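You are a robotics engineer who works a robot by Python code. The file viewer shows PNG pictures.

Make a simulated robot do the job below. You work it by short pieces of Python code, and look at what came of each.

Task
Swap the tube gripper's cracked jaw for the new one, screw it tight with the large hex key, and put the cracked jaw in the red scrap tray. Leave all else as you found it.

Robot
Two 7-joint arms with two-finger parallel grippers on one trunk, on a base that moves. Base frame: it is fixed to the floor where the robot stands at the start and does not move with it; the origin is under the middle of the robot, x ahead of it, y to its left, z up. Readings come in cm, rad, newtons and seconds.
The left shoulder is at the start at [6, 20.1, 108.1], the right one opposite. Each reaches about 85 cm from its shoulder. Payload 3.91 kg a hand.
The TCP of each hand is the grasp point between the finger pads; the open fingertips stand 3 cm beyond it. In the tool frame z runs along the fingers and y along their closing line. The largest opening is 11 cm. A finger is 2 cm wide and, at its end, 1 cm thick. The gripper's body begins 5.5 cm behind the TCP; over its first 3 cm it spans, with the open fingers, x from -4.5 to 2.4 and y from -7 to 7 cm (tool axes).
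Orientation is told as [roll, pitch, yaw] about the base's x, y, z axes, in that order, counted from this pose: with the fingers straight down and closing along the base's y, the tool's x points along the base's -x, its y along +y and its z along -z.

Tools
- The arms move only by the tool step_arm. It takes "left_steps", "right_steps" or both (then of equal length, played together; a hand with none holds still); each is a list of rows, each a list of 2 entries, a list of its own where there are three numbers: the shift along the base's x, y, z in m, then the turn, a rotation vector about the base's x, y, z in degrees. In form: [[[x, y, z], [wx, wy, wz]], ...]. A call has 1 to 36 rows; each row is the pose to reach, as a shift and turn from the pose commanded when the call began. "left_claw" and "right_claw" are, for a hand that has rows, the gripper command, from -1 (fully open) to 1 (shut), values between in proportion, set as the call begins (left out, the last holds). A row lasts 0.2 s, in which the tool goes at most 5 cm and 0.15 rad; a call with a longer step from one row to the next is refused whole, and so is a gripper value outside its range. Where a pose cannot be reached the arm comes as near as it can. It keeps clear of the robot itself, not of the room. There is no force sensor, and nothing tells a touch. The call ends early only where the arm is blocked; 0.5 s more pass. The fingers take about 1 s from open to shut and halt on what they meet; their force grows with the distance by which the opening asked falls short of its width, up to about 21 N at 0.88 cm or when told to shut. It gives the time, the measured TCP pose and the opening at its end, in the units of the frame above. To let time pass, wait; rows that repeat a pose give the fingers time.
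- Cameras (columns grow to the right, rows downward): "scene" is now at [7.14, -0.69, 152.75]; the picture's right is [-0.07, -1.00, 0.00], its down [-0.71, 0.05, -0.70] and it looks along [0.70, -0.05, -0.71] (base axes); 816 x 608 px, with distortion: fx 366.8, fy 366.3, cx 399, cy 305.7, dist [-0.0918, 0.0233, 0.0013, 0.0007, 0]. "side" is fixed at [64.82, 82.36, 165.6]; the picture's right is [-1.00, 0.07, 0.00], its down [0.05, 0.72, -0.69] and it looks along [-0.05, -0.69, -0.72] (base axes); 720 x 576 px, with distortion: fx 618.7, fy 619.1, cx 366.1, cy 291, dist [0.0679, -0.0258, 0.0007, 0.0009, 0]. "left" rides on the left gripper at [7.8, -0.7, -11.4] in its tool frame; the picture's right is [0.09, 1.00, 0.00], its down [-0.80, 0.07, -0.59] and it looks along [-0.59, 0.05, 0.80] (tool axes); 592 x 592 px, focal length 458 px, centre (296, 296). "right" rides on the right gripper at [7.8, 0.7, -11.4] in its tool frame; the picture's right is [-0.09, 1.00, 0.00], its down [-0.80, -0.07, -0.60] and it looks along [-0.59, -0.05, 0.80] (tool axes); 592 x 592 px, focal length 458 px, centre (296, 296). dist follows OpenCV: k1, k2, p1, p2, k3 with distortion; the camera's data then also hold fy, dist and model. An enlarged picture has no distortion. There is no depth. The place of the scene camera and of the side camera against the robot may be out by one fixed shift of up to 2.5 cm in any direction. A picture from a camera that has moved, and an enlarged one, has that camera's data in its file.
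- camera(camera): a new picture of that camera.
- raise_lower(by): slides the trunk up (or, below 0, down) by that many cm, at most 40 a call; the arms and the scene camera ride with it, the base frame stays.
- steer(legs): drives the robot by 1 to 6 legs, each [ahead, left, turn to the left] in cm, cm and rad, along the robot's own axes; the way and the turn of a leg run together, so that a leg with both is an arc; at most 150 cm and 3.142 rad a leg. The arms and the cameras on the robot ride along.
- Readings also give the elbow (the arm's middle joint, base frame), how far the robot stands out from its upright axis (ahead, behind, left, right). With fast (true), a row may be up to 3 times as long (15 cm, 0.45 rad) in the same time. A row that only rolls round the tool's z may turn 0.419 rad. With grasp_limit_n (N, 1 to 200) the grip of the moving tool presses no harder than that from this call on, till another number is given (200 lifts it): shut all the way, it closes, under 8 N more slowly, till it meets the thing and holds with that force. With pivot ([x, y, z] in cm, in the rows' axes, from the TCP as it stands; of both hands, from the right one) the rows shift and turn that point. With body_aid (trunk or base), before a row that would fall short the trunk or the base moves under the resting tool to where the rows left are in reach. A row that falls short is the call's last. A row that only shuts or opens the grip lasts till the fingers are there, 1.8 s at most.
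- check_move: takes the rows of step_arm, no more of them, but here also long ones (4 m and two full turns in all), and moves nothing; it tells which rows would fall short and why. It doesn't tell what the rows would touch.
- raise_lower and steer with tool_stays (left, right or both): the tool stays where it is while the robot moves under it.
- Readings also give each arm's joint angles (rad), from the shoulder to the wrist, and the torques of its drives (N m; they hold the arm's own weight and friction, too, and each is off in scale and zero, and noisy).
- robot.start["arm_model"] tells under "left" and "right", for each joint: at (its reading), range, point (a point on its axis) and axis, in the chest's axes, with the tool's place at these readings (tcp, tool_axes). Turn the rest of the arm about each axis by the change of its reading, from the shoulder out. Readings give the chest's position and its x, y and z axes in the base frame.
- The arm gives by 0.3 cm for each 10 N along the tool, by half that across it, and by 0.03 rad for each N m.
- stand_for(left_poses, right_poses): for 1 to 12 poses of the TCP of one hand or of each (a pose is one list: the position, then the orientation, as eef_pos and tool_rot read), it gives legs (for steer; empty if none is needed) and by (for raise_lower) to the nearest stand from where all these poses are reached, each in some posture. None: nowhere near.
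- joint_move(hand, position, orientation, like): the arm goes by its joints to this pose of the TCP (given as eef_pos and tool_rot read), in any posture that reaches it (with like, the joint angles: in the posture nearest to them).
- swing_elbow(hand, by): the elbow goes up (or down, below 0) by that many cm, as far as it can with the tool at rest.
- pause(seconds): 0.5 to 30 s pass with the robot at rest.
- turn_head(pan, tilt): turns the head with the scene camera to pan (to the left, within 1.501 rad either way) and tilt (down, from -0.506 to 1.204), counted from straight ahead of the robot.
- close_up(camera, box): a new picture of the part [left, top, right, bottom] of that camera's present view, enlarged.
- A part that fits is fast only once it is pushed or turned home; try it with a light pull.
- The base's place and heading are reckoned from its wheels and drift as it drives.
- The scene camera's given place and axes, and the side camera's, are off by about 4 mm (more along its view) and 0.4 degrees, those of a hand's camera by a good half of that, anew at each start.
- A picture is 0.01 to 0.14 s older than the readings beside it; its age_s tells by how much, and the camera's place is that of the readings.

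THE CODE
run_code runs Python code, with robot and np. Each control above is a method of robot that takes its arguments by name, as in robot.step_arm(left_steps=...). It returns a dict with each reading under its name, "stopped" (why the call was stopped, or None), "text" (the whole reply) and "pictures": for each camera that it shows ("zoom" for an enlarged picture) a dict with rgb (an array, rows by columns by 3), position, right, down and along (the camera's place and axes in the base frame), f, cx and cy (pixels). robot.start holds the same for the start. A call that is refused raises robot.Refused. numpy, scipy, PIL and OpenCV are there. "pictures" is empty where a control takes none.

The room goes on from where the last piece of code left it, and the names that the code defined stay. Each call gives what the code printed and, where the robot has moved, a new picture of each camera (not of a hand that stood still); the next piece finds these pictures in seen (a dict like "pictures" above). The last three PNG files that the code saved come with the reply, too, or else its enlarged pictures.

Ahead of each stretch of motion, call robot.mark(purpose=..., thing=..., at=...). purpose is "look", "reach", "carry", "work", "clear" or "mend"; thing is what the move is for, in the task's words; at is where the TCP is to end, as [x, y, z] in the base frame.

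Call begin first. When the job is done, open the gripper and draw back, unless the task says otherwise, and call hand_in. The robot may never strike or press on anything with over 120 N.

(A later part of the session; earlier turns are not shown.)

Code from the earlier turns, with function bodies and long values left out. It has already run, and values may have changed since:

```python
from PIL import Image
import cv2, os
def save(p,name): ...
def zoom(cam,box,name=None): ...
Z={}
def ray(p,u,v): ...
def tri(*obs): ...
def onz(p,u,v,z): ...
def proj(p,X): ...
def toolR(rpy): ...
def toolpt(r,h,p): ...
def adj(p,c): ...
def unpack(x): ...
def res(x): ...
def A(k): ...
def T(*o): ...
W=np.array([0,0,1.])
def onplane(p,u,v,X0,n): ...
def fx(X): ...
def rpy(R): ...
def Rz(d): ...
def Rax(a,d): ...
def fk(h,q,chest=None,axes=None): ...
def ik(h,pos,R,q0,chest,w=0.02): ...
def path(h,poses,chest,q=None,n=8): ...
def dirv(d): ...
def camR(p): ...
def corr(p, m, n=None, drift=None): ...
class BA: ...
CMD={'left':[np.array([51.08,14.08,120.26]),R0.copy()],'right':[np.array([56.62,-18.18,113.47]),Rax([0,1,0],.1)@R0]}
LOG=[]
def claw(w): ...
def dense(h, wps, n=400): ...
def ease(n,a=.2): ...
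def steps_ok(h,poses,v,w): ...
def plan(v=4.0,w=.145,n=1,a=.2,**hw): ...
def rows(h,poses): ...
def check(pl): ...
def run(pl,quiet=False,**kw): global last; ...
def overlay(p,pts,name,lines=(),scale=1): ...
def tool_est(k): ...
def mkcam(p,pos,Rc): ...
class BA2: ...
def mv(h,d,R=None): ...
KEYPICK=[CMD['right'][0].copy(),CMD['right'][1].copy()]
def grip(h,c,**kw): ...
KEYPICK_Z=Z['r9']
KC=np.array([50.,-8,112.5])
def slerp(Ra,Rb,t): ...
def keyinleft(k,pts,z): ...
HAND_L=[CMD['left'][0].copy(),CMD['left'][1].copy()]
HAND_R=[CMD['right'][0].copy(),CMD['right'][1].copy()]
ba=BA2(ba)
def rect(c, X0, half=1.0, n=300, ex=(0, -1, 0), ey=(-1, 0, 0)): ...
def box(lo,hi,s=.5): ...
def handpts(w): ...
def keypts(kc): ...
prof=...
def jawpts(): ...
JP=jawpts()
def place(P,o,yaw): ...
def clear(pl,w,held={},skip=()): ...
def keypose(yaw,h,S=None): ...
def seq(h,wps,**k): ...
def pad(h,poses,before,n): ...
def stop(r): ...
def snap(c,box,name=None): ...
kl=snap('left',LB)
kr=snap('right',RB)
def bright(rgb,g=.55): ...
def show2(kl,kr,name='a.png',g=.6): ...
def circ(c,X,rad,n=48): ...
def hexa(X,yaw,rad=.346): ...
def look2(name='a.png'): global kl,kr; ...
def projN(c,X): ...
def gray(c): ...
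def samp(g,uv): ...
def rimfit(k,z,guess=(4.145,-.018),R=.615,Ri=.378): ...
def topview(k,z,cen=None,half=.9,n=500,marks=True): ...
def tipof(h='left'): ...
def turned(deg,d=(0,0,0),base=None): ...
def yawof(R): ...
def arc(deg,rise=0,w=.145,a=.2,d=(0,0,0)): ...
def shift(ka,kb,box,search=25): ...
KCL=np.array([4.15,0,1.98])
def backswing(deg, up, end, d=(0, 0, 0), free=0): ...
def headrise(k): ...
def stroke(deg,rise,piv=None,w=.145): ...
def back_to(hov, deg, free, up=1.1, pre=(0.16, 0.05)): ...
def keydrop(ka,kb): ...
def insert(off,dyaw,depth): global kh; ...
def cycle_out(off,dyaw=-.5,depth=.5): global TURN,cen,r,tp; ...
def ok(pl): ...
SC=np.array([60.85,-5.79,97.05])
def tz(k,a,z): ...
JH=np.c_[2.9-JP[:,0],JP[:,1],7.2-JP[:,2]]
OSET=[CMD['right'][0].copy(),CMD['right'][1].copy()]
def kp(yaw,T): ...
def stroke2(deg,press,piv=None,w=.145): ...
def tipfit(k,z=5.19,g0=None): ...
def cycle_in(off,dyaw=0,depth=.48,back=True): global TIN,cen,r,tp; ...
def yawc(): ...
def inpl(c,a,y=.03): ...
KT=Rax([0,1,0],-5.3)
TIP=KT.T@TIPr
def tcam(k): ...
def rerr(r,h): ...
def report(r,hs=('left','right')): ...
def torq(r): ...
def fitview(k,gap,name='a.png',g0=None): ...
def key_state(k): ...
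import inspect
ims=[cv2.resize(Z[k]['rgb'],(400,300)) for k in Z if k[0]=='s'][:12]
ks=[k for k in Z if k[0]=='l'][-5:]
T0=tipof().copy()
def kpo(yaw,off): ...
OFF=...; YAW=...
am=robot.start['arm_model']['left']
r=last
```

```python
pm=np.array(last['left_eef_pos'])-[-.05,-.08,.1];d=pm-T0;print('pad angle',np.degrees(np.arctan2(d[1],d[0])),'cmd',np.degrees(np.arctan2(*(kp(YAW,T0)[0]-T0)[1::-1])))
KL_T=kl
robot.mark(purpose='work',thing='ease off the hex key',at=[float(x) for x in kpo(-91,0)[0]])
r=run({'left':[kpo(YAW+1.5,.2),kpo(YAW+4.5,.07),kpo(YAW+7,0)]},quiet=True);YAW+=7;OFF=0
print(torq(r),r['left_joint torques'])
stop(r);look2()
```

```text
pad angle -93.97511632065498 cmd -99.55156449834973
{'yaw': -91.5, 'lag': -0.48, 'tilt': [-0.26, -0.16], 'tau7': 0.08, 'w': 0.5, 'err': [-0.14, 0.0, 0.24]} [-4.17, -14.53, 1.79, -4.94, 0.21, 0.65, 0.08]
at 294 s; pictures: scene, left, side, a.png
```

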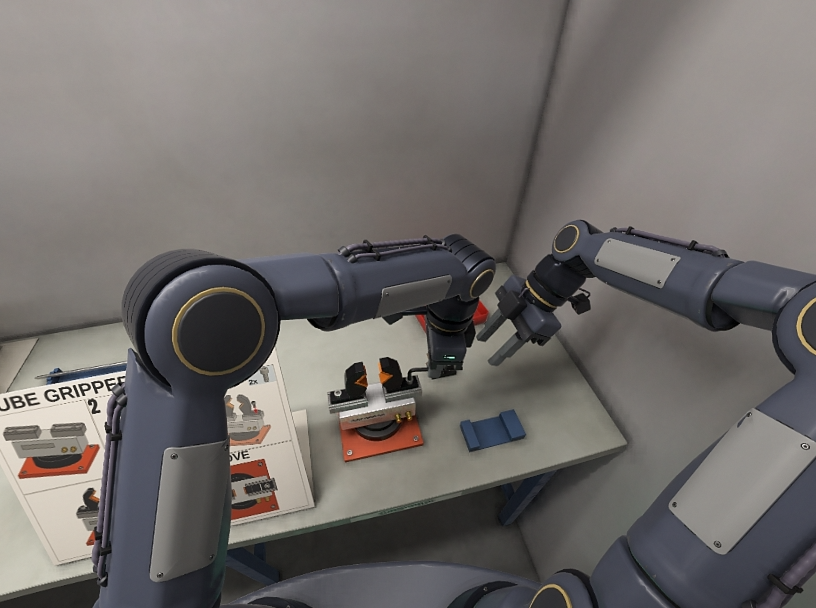

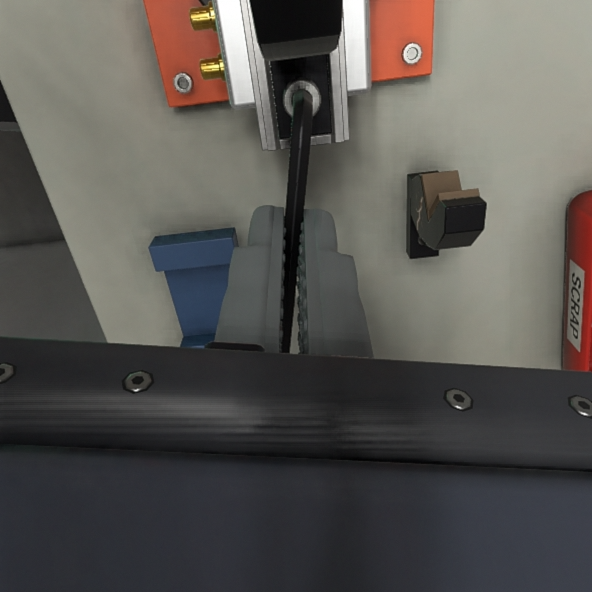

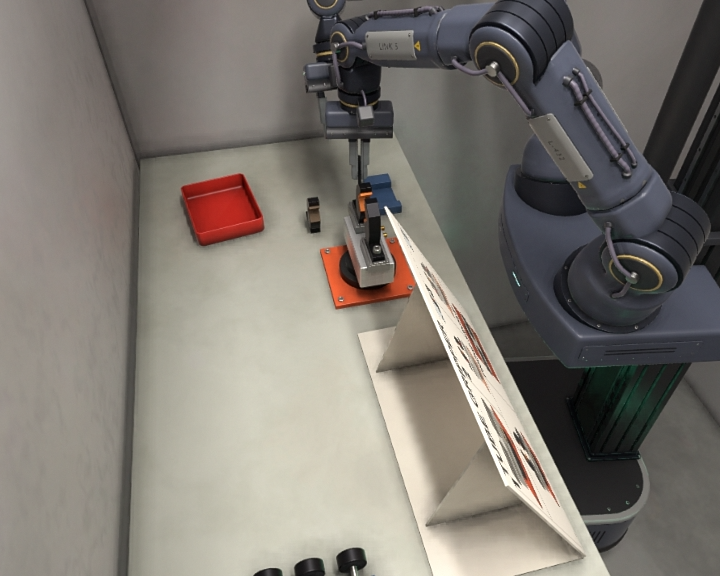

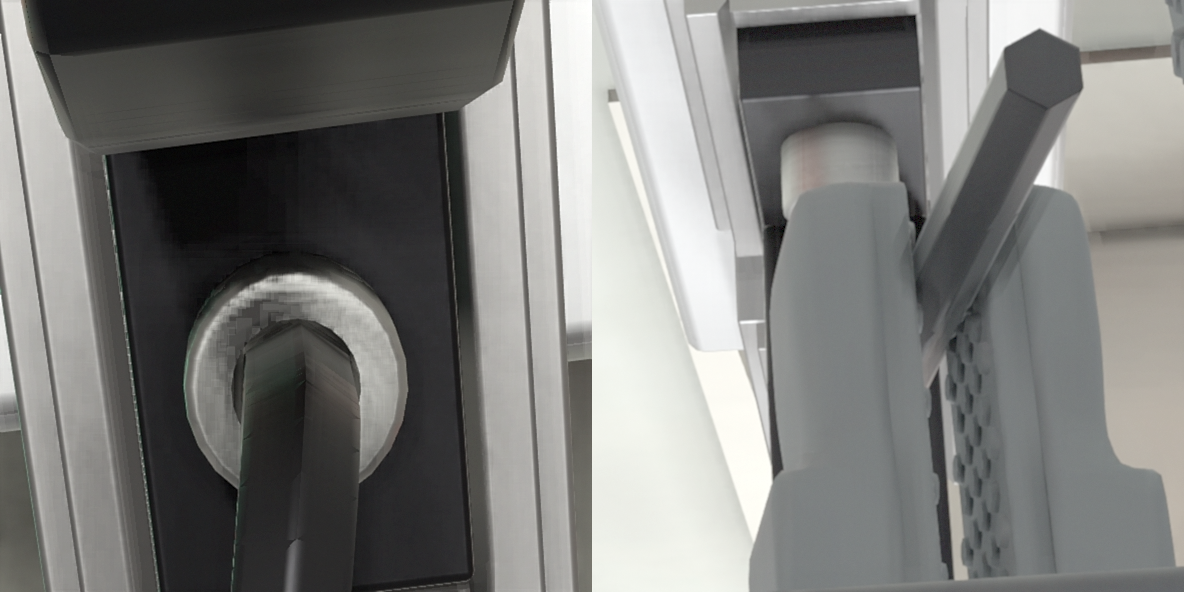

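```python
def force(r):
    t=r['left_joint torques'];return float(np.hypot(t[4]+.35,t[5]-.1)/.227)
def padang(r):
    d=np.array(r['left_eef_pos'])-[-.05,-.08,.1]-T0;a=np.degrees(np.arctan2(d[1],d[0]));return a-360 if a>90 else a
FIXB=[300,190,420,320]
kd0=snap('side',FIXB)
robot.mark(purpose='work',thing='screw tight with the large hex key',at=[float(x) for x in kpo(-135,.55)[0]])
steps=[(-107,.36),(-116,.43),(-125,.5),(-134,.56)];pa=-94
for y,o in steps:
    n=3 if abs(y-YAW)>10 else 2
    r=run({'left':[kpo(YAW+(y-YAW)*(i+1)/n,OFF+(o-OFF)*(i+1)/n) for i in range(n)]},quiet=True);YAW,OFF=y,o
    t=torq(r);F=force(r);p2=padang(r);print(t,'F',round(F,1),'pad',round(p2,1),r['left_joint torques'])
    if F>26 or t['w']>0.66 or r['stopped'] or pa-p2<3.5: break
    pa=p2
stop(r);kd=snap('side',FIXB);look2()
print('fixture shift px',shift(kd0,kd,(60,380,330,560),30))
```

```text
{'yaw': -107.0, 'lag': 1.06, 'tilt': [-0.94, -1.69], 'tau7': -0.46, 'w': 0.89, 'err': [1.0, -0.34, 0.26]} F 27.9 pad -98.5 [-8.08, -13.26, 5.63, 4.23, 3.15, 5.37, -0.46]
fixture shift px (array([ 0.004, -0.004], dtype=float32), 1.0)
at 295 s; pictures: scene, left, side, a.png
```

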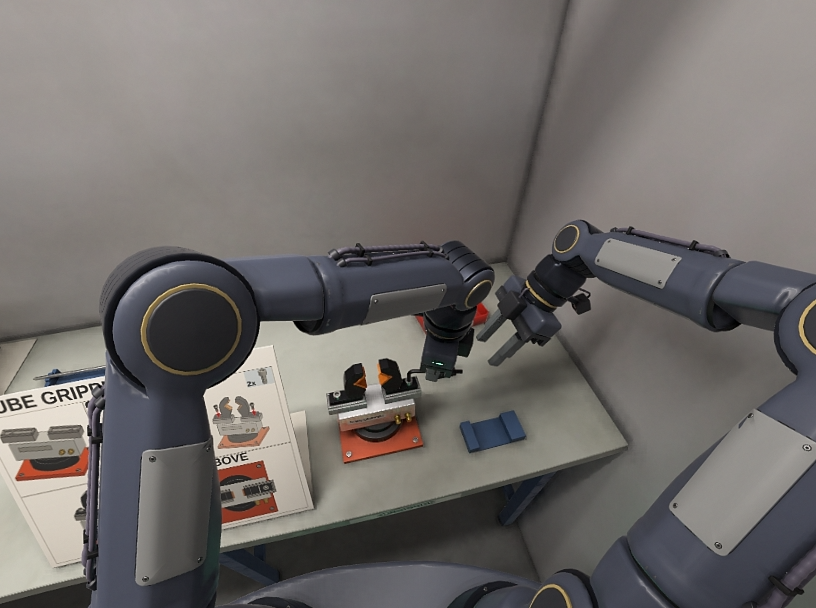

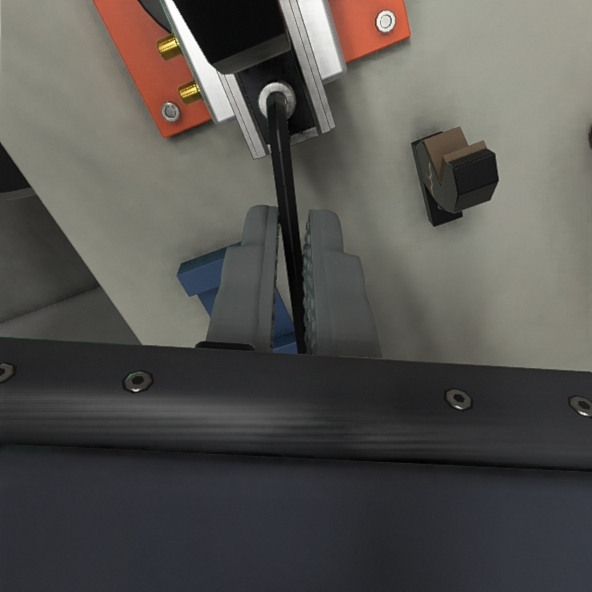

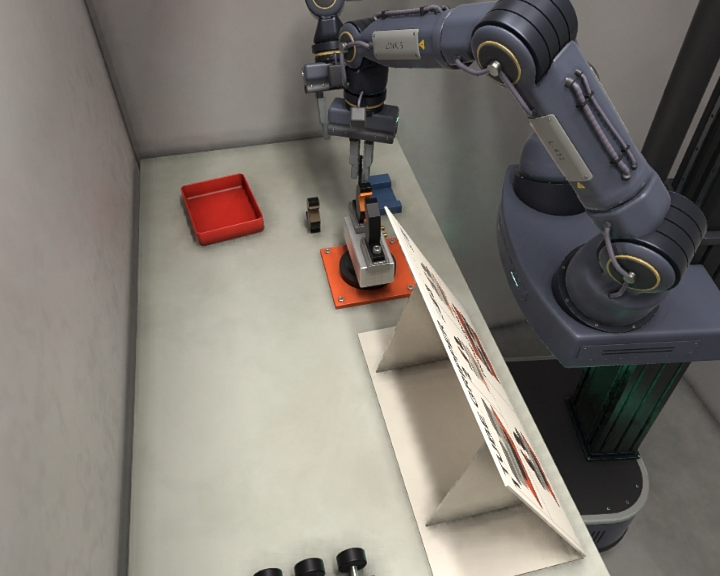

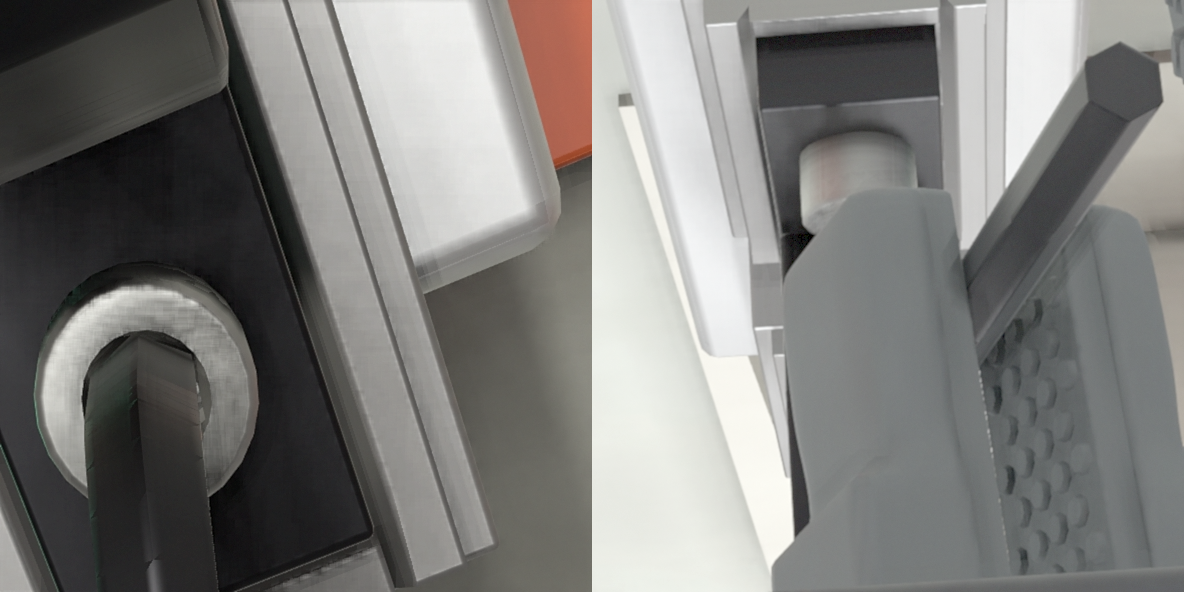

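```python
robot.mark(purpose='clear',thing='large hex key out of the tight screw',at=[float(x) for x in kpo(-92.5,0)[0]])
y,o=-92.5,0
ts=[.2,.5,.8,1]
r=run({'left':[kpo(YAW+(y-YAW)*t,OFF+(o-OFF)*t) for t in ts]},quiet=True);YAW,OFF=y,o
print(torq(r),force(r),padang(r),r['left_joint torques'])
stop(r);look2()
ks=snap('scene',[385,335,485,410],'b.png')
```

```text
{'yaw': -92.5, 'lag': -0.27, 'tilt': [0.08, -0.06], 'tau7': 0.08, 'w': 0.5, 'err': [-0.13, -0.14, 0.25]} 4.043515363587185 -94.4735223482217 [-5.18, -14.51, 1.92, -4.61, 0.45, 0.55, 0.08]
at 296 s; pictures: scene, left, side, a.png, b.png
```

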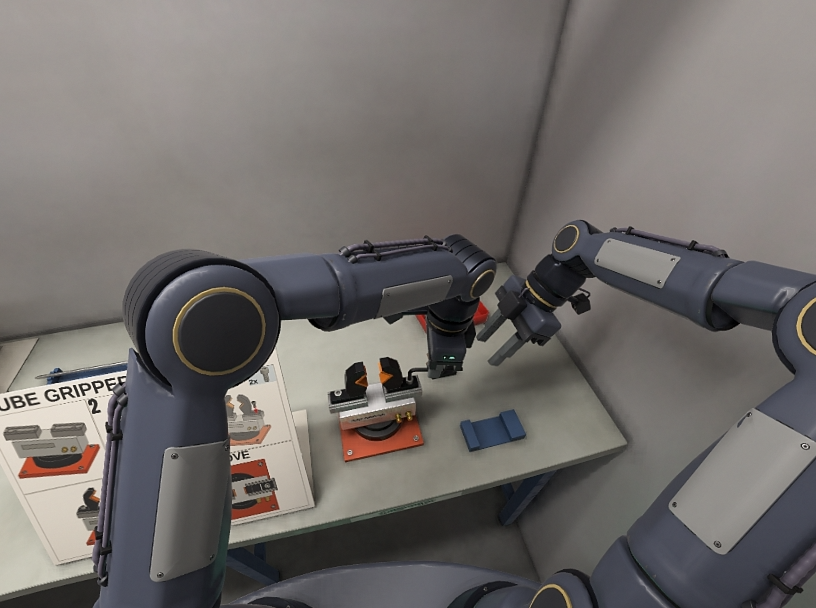

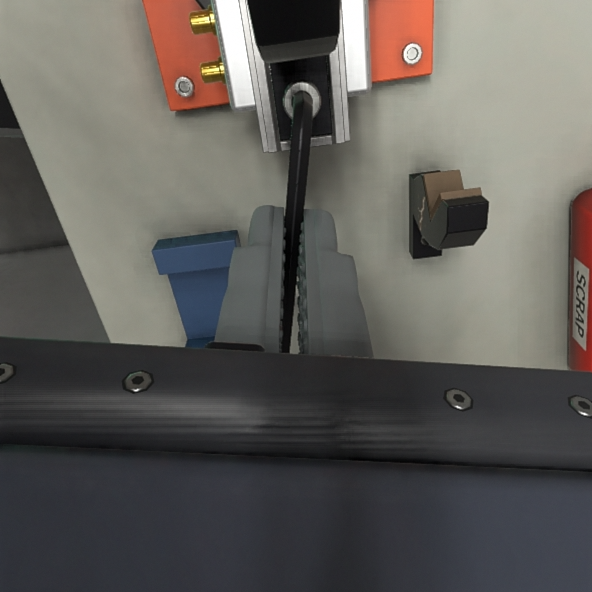

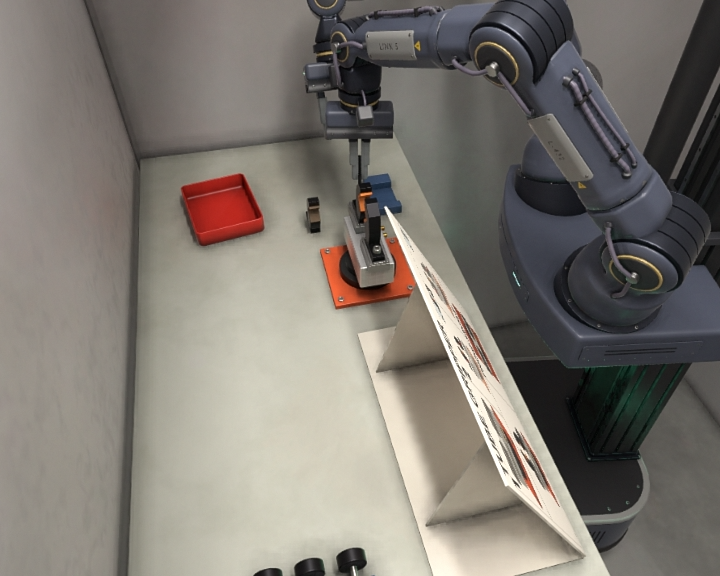

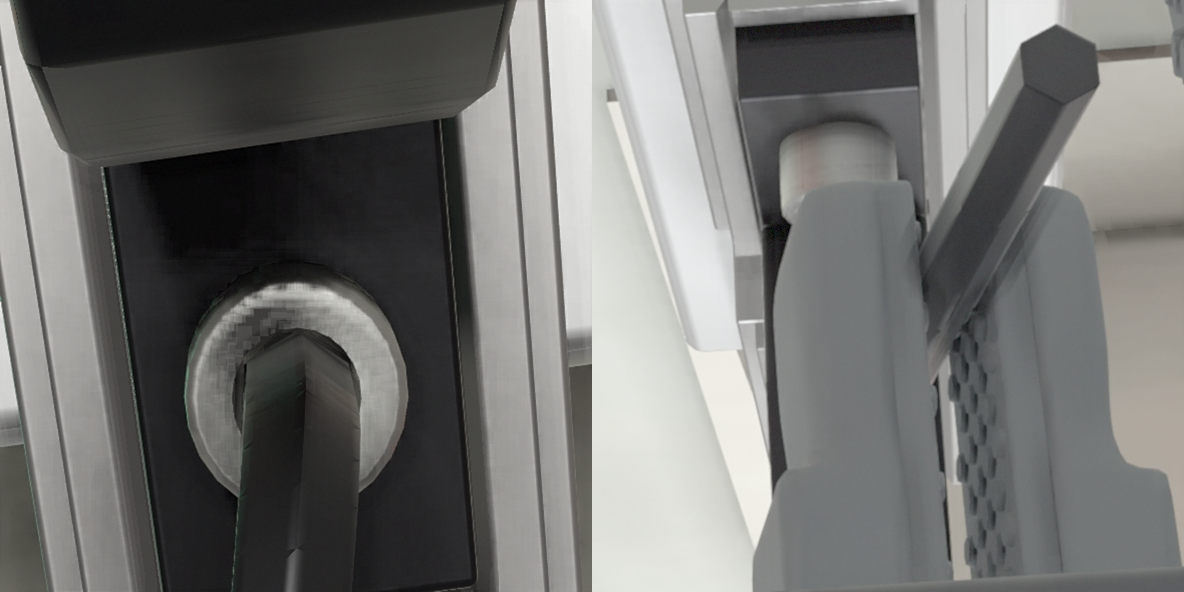

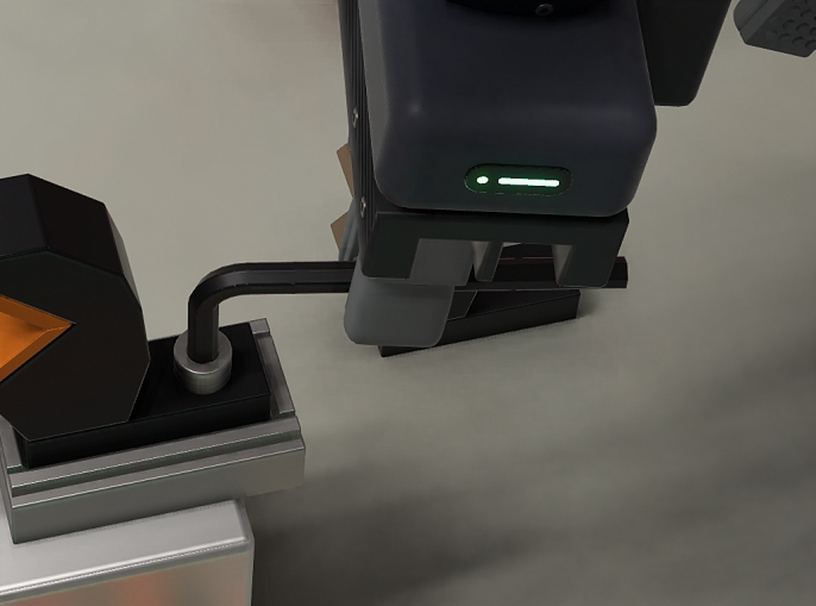

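```python
KL_A,KS_A,KR_A=kl,ks,kr
p0,R_=kpo(-93,-.1)
robot.mark(purpose='clear',thing='large hex key out of the tight screw',at=[float(x) for x in p0+[0,0,1.5]])
c0=CMD['left'][0].copy()
r=run({'left':[(p0+[0,0,-.05],R_),(p0+[0,0,.05],R_),(p0+[0,0,.18],R_),(p0+[0,0,.32],R_)]},quiet=True)
print(torq(r),force(r),r['left_joint torques'])
stop(r);look2()
ks=snap('scene',[385,335,485,410],'b.png')
print('fix',shift(KS_A,ks,(10,440,300,590),40),'elbow',shift(KS_A,ks,(180,250,300,320),40),'end',shift(KS_A,ks,(600,250,640,300),40),'finger',shift(KS_A,ks,(335,290,450,355),40))
```

```text
{'yaw': -93.0, 'lag': 0.31, 'tilt': [-0.25, 0.18], 'tau7': -0.1, 'w': 0.5, 'err': [-0.06, -0.1, 0.04]} 2.566055661534925 [-3.88, -17.53, 1.76, -6.62, -0.68, 0.58, -0.1]
fix (array([-2.755,  0.949], dtype=float32), 0.99) elbow (array([-3.   , -3.777], dtype=float32), 0.99) end (array([-4.367, -8.909], dtype=float32), 0.97) finger (array([-2.108,  0.13 ], dtype=float32), 0.86)
at 297 s; pictures: scene, side, a.png, b.png
```

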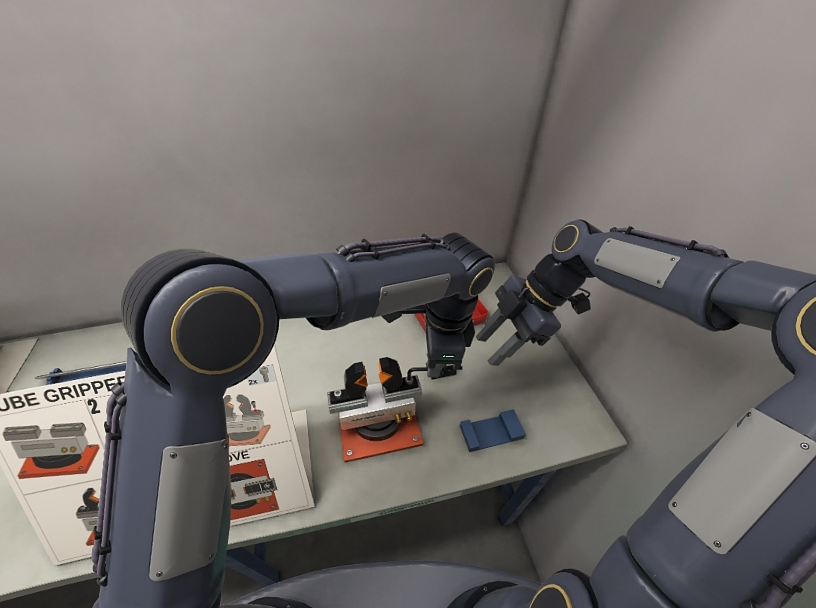

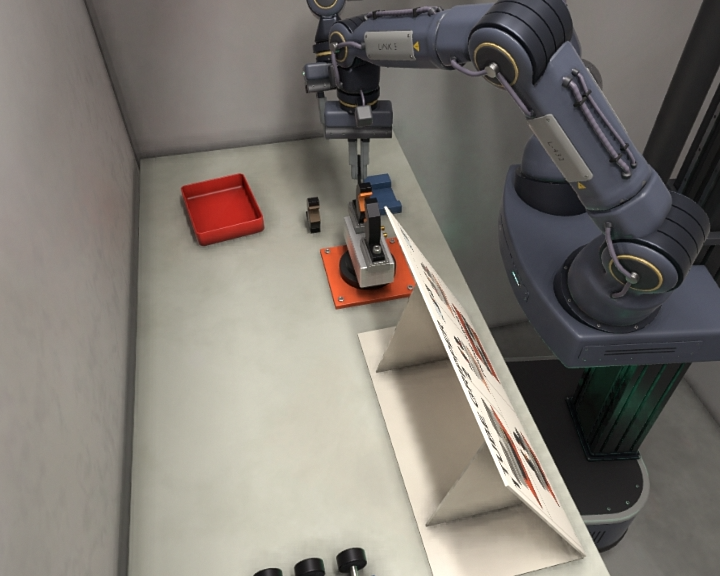

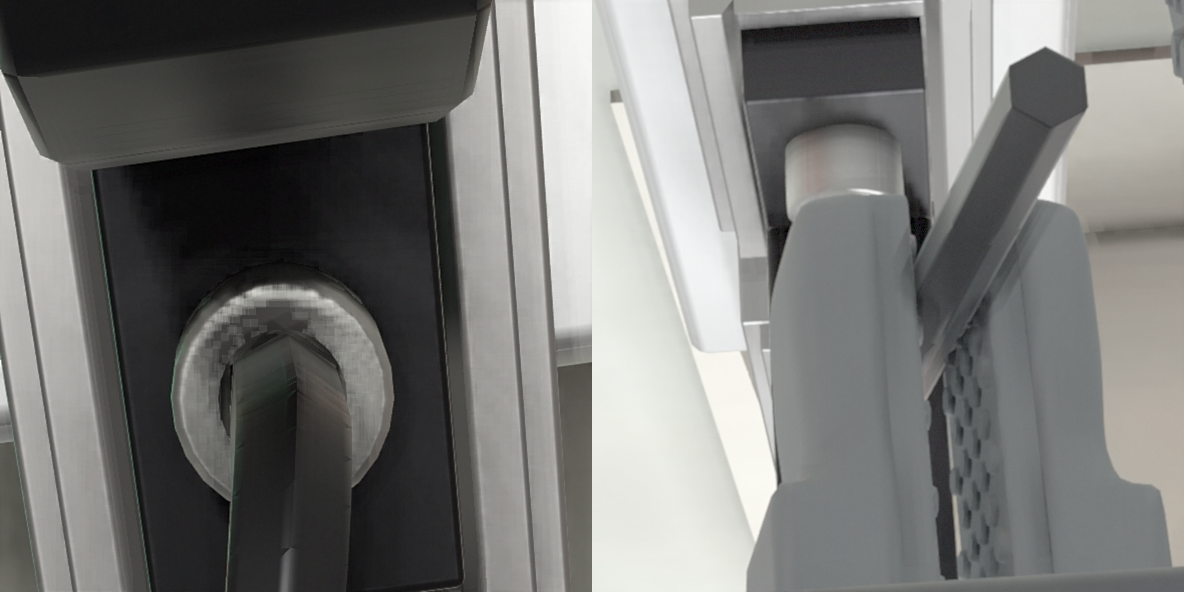

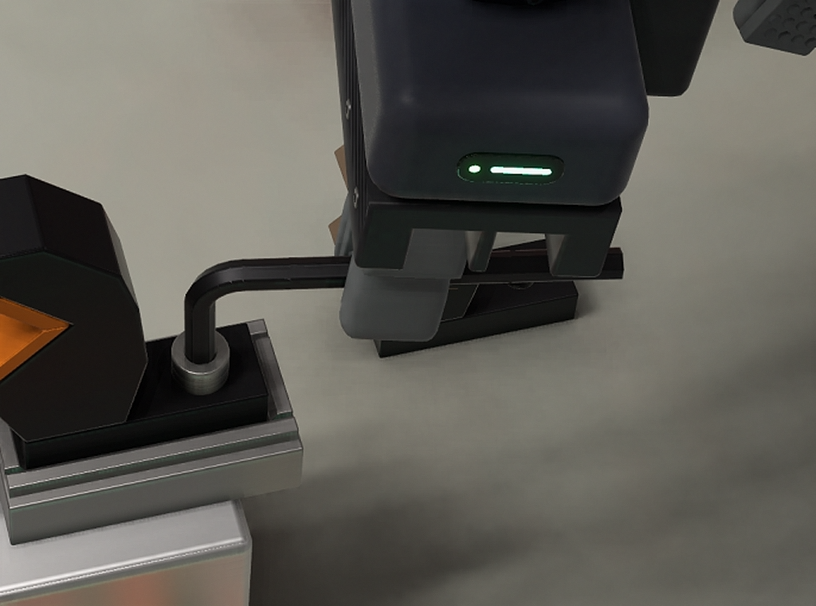

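```python
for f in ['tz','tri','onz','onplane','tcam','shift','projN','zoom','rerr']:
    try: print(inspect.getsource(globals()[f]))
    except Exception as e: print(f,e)
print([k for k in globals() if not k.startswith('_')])
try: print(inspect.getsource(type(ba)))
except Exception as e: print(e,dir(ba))
ks2=snap('scene',[402,362,428,388],'b.png')
```

```text
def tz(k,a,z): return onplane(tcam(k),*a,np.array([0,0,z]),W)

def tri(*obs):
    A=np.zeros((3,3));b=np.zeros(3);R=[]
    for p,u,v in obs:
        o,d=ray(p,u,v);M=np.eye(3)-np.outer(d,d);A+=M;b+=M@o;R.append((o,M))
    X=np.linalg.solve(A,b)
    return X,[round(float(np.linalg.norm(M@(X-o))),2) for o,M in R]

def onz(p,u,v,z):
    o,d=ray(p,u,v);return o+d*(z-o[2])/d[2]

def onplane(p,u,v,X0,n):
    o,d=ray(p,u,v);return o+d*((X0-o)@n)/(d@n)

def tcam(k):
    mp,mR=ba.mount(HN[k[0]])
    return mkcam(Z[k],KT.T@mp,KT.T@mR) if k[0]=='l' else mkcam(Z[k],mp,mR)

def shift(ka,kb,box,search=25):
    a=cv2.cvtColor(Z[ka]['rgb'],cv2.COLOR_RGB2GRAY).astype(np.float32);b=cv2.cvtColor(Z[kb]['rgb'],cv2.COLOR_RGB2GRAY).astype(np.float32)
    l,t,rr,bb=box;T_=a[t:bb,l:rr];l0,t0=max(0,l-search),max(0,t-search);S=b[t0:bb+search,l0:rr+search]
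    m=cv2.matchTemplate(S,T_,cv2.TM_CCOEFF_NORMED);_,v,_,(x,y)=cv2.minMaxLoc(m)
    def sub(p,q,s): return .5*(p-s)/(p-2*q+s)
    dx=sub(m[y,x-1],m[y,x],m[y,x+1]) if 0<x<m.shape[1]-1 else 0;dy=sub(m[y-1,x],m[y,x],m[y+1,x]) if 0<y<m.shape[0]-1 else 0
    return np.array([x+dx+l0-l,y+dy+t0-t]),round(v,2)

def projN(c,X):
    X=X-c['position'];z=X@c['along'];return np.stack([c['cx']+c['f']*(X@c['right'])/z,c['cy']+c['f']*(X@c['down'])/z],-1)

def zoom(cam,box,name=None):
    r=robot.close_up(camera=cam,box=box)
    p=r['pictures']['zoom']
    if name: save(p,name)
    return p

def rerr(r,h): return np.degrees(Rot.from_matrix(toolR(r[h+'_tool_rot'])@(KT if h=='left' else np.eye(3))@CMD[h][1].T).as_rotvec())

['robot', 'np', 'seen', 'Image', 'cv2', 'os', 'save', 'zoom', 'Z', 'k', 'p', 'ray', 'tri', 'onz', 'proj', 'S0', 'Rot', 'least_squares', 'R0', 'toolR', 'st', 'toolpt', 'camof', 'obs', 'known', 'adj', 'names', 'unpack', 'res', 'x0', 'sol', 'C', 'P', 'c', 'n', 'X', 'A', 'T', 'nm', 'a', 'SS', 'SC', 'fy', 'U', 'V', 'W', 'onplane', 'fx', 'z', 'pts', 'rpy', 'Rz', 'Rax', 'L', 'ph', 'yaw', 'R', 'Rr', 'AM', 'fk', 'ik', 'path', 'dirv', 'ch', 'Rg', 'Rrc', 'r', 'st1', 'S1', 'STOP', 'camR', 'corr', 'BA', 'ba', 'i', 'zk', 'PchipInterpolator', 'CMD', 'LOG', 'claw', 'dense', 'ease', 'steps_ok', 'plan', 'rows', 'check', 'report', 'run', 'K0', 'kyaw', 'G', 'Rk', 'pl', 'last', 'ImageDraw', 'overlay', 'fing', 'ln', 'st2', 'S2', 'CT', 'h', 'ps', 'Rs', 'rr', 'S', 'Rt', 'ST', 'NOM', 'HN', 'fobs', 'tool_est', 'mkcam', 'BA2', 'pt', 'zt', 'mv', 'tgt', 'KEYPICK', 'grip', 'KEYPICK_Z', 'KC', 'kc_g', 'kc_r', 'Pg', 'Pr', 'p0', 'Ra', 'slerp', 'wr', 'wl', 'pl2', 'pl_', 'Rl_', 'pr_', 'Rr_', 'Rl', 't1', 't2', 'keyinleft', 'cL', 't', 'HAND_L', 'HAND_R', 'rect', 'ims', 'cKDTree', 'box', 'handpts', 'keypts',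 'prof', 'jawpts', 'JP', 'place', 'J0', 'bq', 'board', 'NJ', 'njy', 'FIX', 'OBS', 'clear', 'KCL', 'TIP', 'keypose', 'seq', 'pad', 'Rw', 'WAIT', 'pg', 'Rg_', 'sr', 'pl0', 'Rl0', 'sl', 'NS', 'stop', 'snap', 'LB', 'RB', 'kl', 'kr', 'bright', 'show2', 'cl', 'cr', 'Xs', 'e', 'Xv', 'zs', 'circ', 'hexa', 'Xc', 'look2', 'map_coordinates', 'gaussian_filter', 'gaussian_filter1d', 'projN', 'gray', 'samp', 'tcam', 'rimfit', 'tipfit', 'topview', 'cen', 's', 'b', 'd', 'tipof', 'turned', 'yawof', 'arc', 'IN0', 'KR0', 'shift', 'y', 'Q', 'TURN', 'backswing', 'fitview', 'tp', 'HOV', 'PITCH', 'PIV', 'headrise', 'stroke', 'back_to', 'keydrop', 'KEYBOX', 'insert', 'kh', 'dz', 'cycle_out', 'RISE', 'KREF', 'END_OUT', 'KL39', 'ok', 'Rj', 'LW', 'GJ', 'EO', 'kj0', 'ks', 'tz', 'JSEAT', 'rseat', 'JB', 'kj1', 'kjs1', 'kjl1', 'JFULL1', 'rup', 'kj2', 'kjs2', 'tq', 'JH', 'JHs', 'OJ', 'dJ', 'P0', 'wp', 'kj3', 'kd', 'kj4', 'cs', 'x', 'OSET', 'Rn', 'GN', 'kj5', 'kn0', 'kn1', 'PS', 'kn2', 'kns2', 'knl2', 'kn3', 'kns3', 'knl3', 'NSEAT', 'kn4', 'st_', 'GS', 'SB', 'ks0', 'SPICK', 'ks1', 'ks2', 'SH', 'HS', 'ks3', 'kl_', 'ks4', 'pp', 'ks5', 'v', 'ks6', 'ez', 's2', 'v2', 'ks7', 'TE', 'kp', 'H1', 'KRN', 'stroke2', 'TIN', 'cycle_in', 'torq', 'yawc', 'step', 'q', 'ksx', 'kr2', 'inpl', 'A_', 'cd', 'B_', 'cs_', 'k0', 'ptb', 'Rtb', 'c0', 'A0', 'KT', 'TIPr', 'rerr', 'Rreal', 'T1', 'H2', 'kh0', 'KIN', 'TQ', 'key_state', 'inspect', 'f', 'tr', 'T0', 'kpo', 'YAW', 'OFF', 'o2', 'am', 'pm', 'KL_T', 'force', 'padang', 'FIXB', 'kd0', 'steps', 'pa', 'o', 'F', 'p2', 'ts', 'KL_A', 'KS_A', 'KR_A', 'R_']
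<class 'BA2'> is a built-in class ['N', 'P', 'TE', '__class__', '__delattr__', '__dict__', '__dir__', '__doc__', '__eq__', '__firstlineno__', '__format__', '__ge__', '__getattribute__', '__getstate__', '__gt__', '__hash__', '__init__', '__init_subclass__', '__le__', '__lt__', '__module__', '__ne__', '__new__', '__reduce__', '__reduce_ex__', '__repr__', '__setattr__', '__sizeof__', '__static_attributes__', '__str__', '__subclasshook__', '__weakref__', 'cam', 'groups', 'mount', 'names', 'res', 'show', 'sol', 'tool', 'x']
at 297 s; pictures: b.png
```

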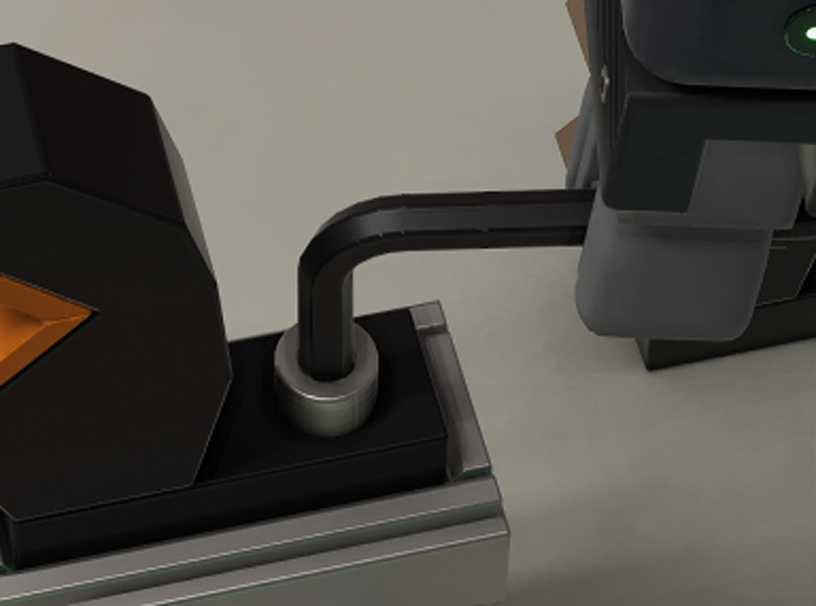

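```python
c=ba.cam(ks2)
print('vertical in ks2',projN(c,np.array([SC,SC+[0,0,2.5]])))
for kr_,ks_,a,b in[(KR_A,KS_A,(467,66),(626,273)),(kr,ks,(455,87),(622,263))]:
    X,e=tri((ba.cam(kr_),*a),(ba.cam(ks_),*b));d=X-SC
    print('end',X,e,'r',np.hypot(d[0],d[1]),'ang',np.degrees(np.arctan2(d[1],d[0])))
# points on the long arm's axis, in the vertical plane through the screw and the end
n=np.cross(d,W);n/=np.linalg.norm(n)
for px in[(420,222),(570,218)]: print(onplane(c,*px,SC,n))
for px in[(326,290),(326,345)]: print(onplane(c,*px,SC,n))
print('head top', onplane(c,326,356,SC,n))
print(ba.tool(kl))
```

```text
vertical in ks2 [[329.106 353.19 ]
 [333.124 236.716]]
end [ 60.31 -14.81  99.96] [0.08, 0.08] r 9.036388805057545 ang -93.42288605882277
end [ 60.467 -14.783 100.117] [0.06, 0.06] r 9.001385413786554 ang -92.4363259426094
[60.805 -6.837 99.82 ]
[60.728 -8.657 99.85 ]
[60.853 -5.723 98.419]
[60.852 -5.746 97.226]
head top [60.852 -5.75  96.983]
(array([ 60.703, -10.04 , 102.153]), array([[ 0.046,  0.999,  0.001],
       [ 0.995, -0.046,  0.088],
       [ 0.088, -0.003, -0.996]]))
at 297 s; pictures: none, as the robot has not moved
```

```python
Tn=tipof().copy();Rb=CMD['left'][1].copy()
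def lean(phi,dz,dy=0):
    R=Rz(dy)@Rb@Rax(np.array([0,1.,0]),phi);return Tn+[0,0,dz]-R@TIP,R
print(lean(2.5,0)[0]-CMD['left'][0])
robot.mark(purpose='clear',thing='large hex key out of the tight screw',at=[float(x) for x in lean(2.3,.7)[0]])
r=run({'left':[lean(1.2,.03,.4),lean(2.3,.1,.8),lean(2.5,.25,.8),lean(2.5,.42,.5),lean(2.3,.6,.5)]},quiet=True)
print(torq(r),force(r),r['left_joint torques'])
stop(r);KS_B=ks;look2()
ks=snap('scene',[385,335,485,410],'b.png')
print('fix',shift(KS_B,ks,(10,440,300,590),40),'elbow',shift(KS_B,ks,(180,250,300,320),40),'end',shift(KS_B,ks,(600,245,640,290),40))
```

```text
[-0.012 -0.232 -0.195]
{'yaw': -92.5, 'lag': 0.09, 'tilt': [0.37, 0.04], 'tau7': -0.03, 'w': 0.5, 'err': [0.02, -0.01, 0.22]} 1.464385034237415 [-4.88, -16.27, 2.3, -6.17, -0.03, 0.19, -0.03]
fix (array([1.979, 0.034], dtype=float32), 1.0) elbow (array([  4.805, -19.483], dtype=float32), 0.98) end (array([-40,  40]), 0.83)
at 298 s; pictures: scene, left, side, a.png, b.png
```

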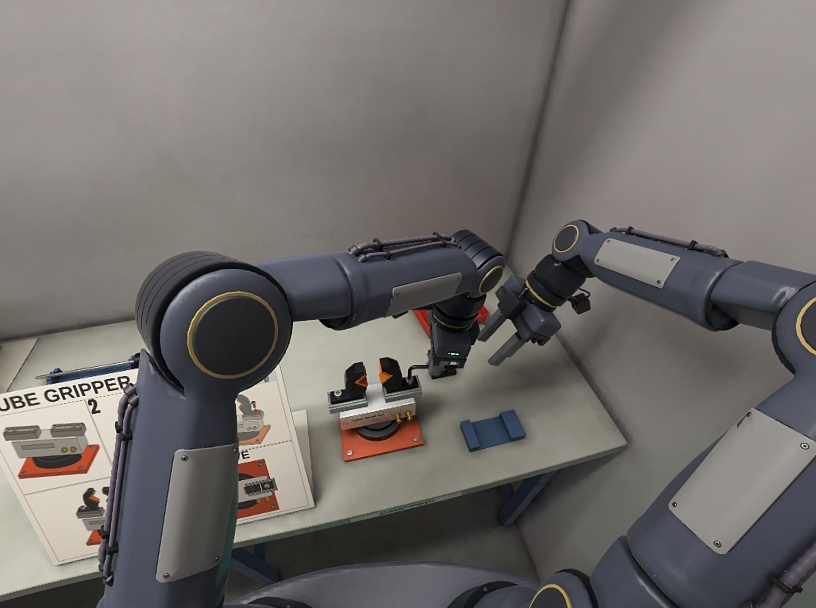

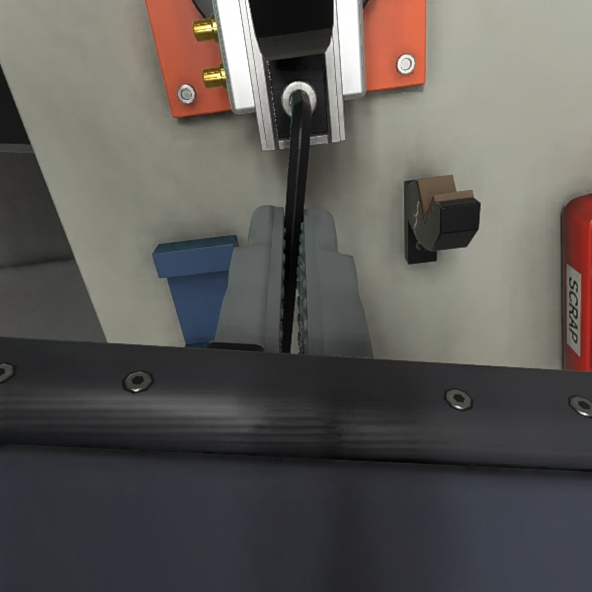

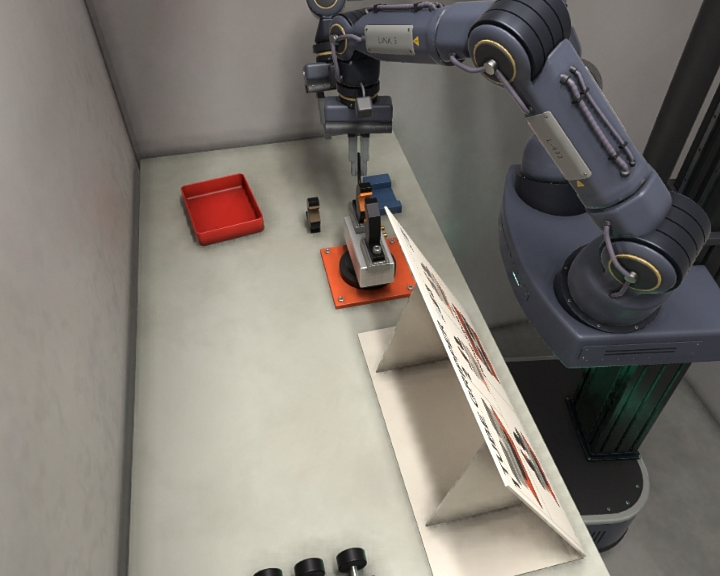

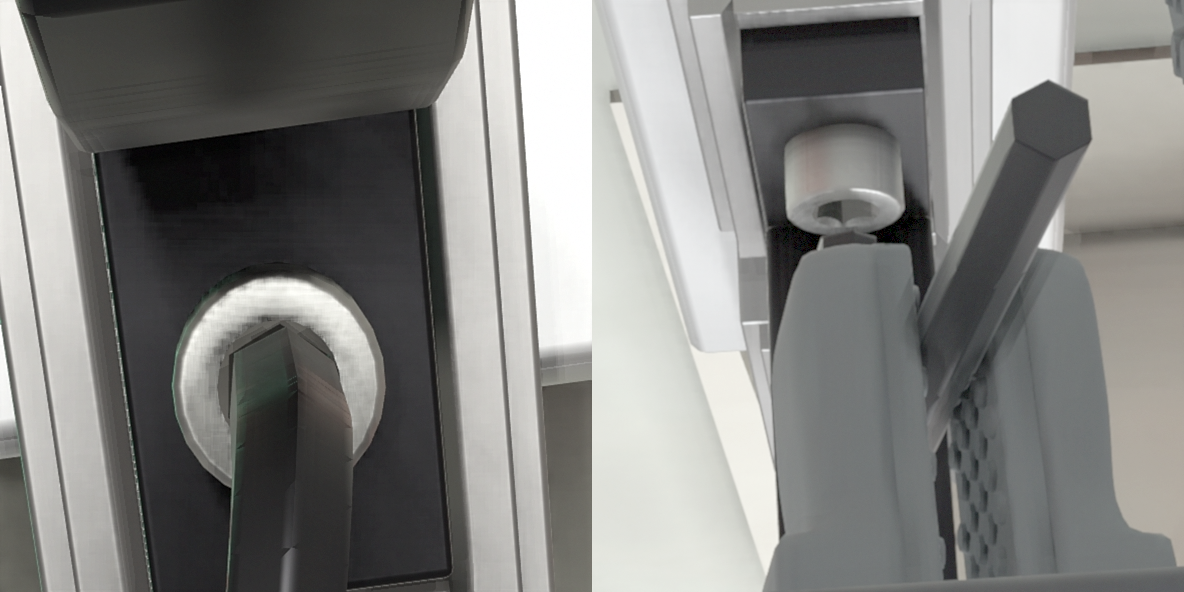

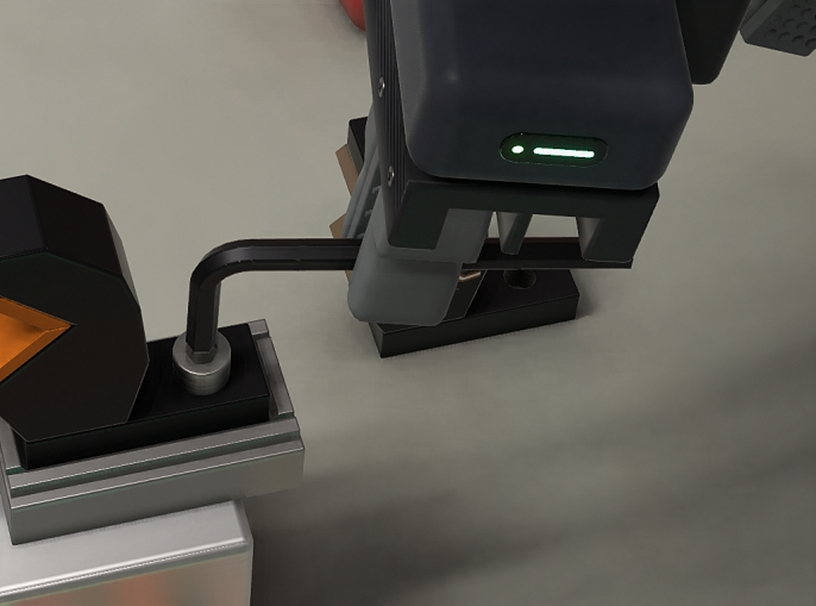

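```python
cS,cR=ba.cam(ks),ba.cam(kr)
E,e=tri((cR,460,120),(cS,629,253));print('end',E,e)
Tp,e=tri((cR,255,240),(cS,202,353));print('tip',Tp,e)
n=np.cross(E-Tp,W);n/=np.linalg.norm(n)
A1=onplane(cS,260,255,E,n);A2=onplane(cS,350,254,E,n);print(A1,A2)
pt_,Rt_=ba.tool(kl);Rv=Rt_@KT
for nm,X in[('end',E),('tip',Tp),('A1',A1),('A2',A2)]: print(nm,'virt',Rv.T@(X-pt_),'real',Rt_.T@(X-pt_))
print(HAND_L,HAND_R,KEYPICK,OSET,sep='\n')
print(KC,KCL)
print(JH, JP.min(0),JP.max(0))
ktr=snap('scene',[420,265,520,340],'b.png');ktd=snap('side',[170,160,290,256],'c.png')
```

```text
end [ 60.478 -14.869 100.455] [0.06, 0.06]
tip [60.738 -5.674 97.326] [0.18, 0.18]
[ 60.703  -6.923 100.672] [ 60.648  -8.861 100.614]
end virt [-4.765 -0.049  2.046] real [-4.934 -0.049  1.597]
tip virt [ 4.286 -0.172  5.577] real [ 3.752 -0.172  5.949]
A1 virt [ 3.185 -0.158  2.18 ] real [ 2.97  -0.158  2.464]
A2 virt [ 1.246 -0.131  2.151] real [ 1.042 -0.131  2.257]
[array([ 54.12 ,  -6.951, 114.329]), array([[-1.   ,  0.   ,  0.   ],
       [ 0.   ,  0.819, -0.574],
       [ 0.   , -0.574, -0.819]])]
[array([ 56.45 ,  -9.761, 113.733]), array([[-1.   ,  0.   ,  0.   ],
       [ 0.   ,  0.574,  0.819],
       [-0.   ,  0.819, -0.574]])]
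[array([ 52.84 , -19.527,  89.1  ]), array([[ 0.151, -0.989, -0.   ],
       [-0.989, -0.151,  0.   ],
       [-0.   ,  0.   , -1.   ]])]
[array([ 69.567, -12.579,  92.   ]), array([[ 0.167, -0.986,  0.   ],
       [-0.986, -0.167,  0.   ],
       [ 0.   ,  0.   , -1.   ]])]
[ 50.   -8.  112.5] [4.15 0.   1.98]
[[-2.15  -1.    -1.13 ]
 [-2.019 -1.    -1.127]
 [-1.888 -1.    -1.125]
 ...
 [-1.34   1.     6.48 ]
 [-1.34   1.     6.24 ]
 [-1.34   1.     6.   ]] [-1.35 -1.    0.  ] [5.3  1.   8.33]
at 298 s; pictures: b.png, c.png
```

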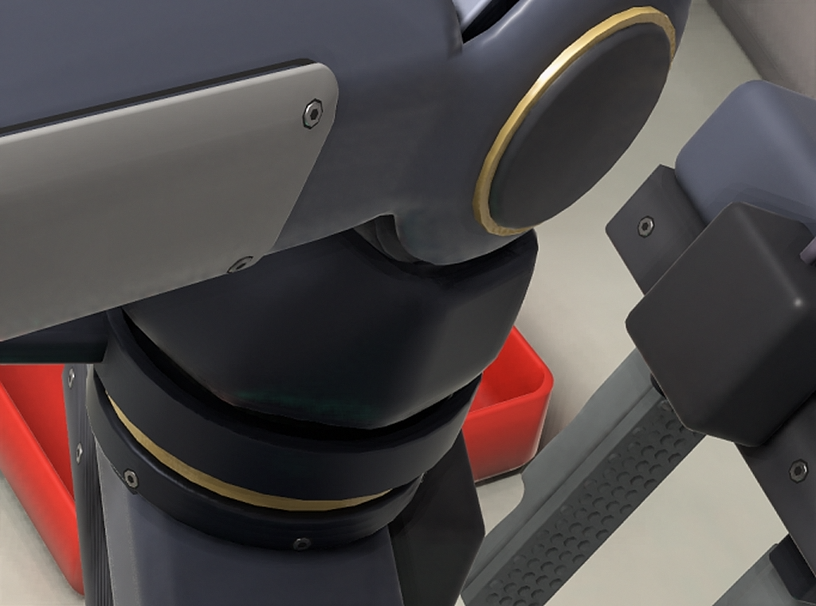

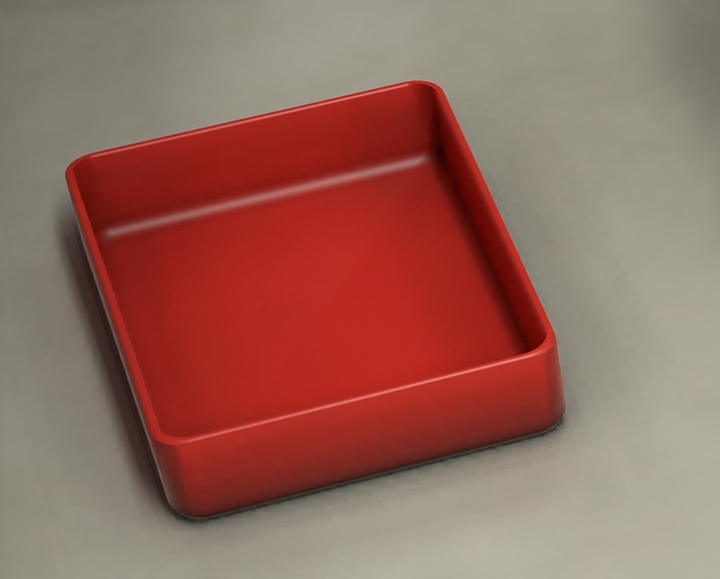

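```python
print(prof, KEYPICK_Z if isinstance(KEYPICK_Z,str) else type(KEYPICK_Z))
ks_=[k for k in Z if k[0]=='r'][:14];print(ks_)
ims=[]
for k in ks_[:12]:
    im=cv2.resize(bright(Z[k]['rgb'],.7),(450,450)).copy();cv2.putText(im,k,(5,25),0,1,(255,255,0),2);ims.append(im)
while len(ims)%4: ims.append(np.zeros((450,450,3),np.uint8))
Image.fromarray(np.vstack([np.hstack(ims[i:i+4]) for i in range(0,len(ims),4)])).save('a.png')
krest=snap('scene',[450,400,536,464],'b.png')
kjl=snap('left',[370,150,510,290],'c.png')
```

```text
[[5.05 8.33]
 [3.61 8.3 ]
 [2.18 7.  ]
 [1.61 5.34]
 [1.48 3.3 ]
 [1.92 1.2 ]
 [4.23 1.2 ]
 [5.3  3.1 ]
 [5.3  7.3 ]
 [5.05 8.33]] <class 'dict'>
['r1', 'r2', 'r3', 'r4', 'r5', 'r6', 'r7', 'r0', 'r8', 'r9', 'r10', 'r11', 'r12', 'r13']
at 298 s; pictures: a.png, b.png, c.png
```

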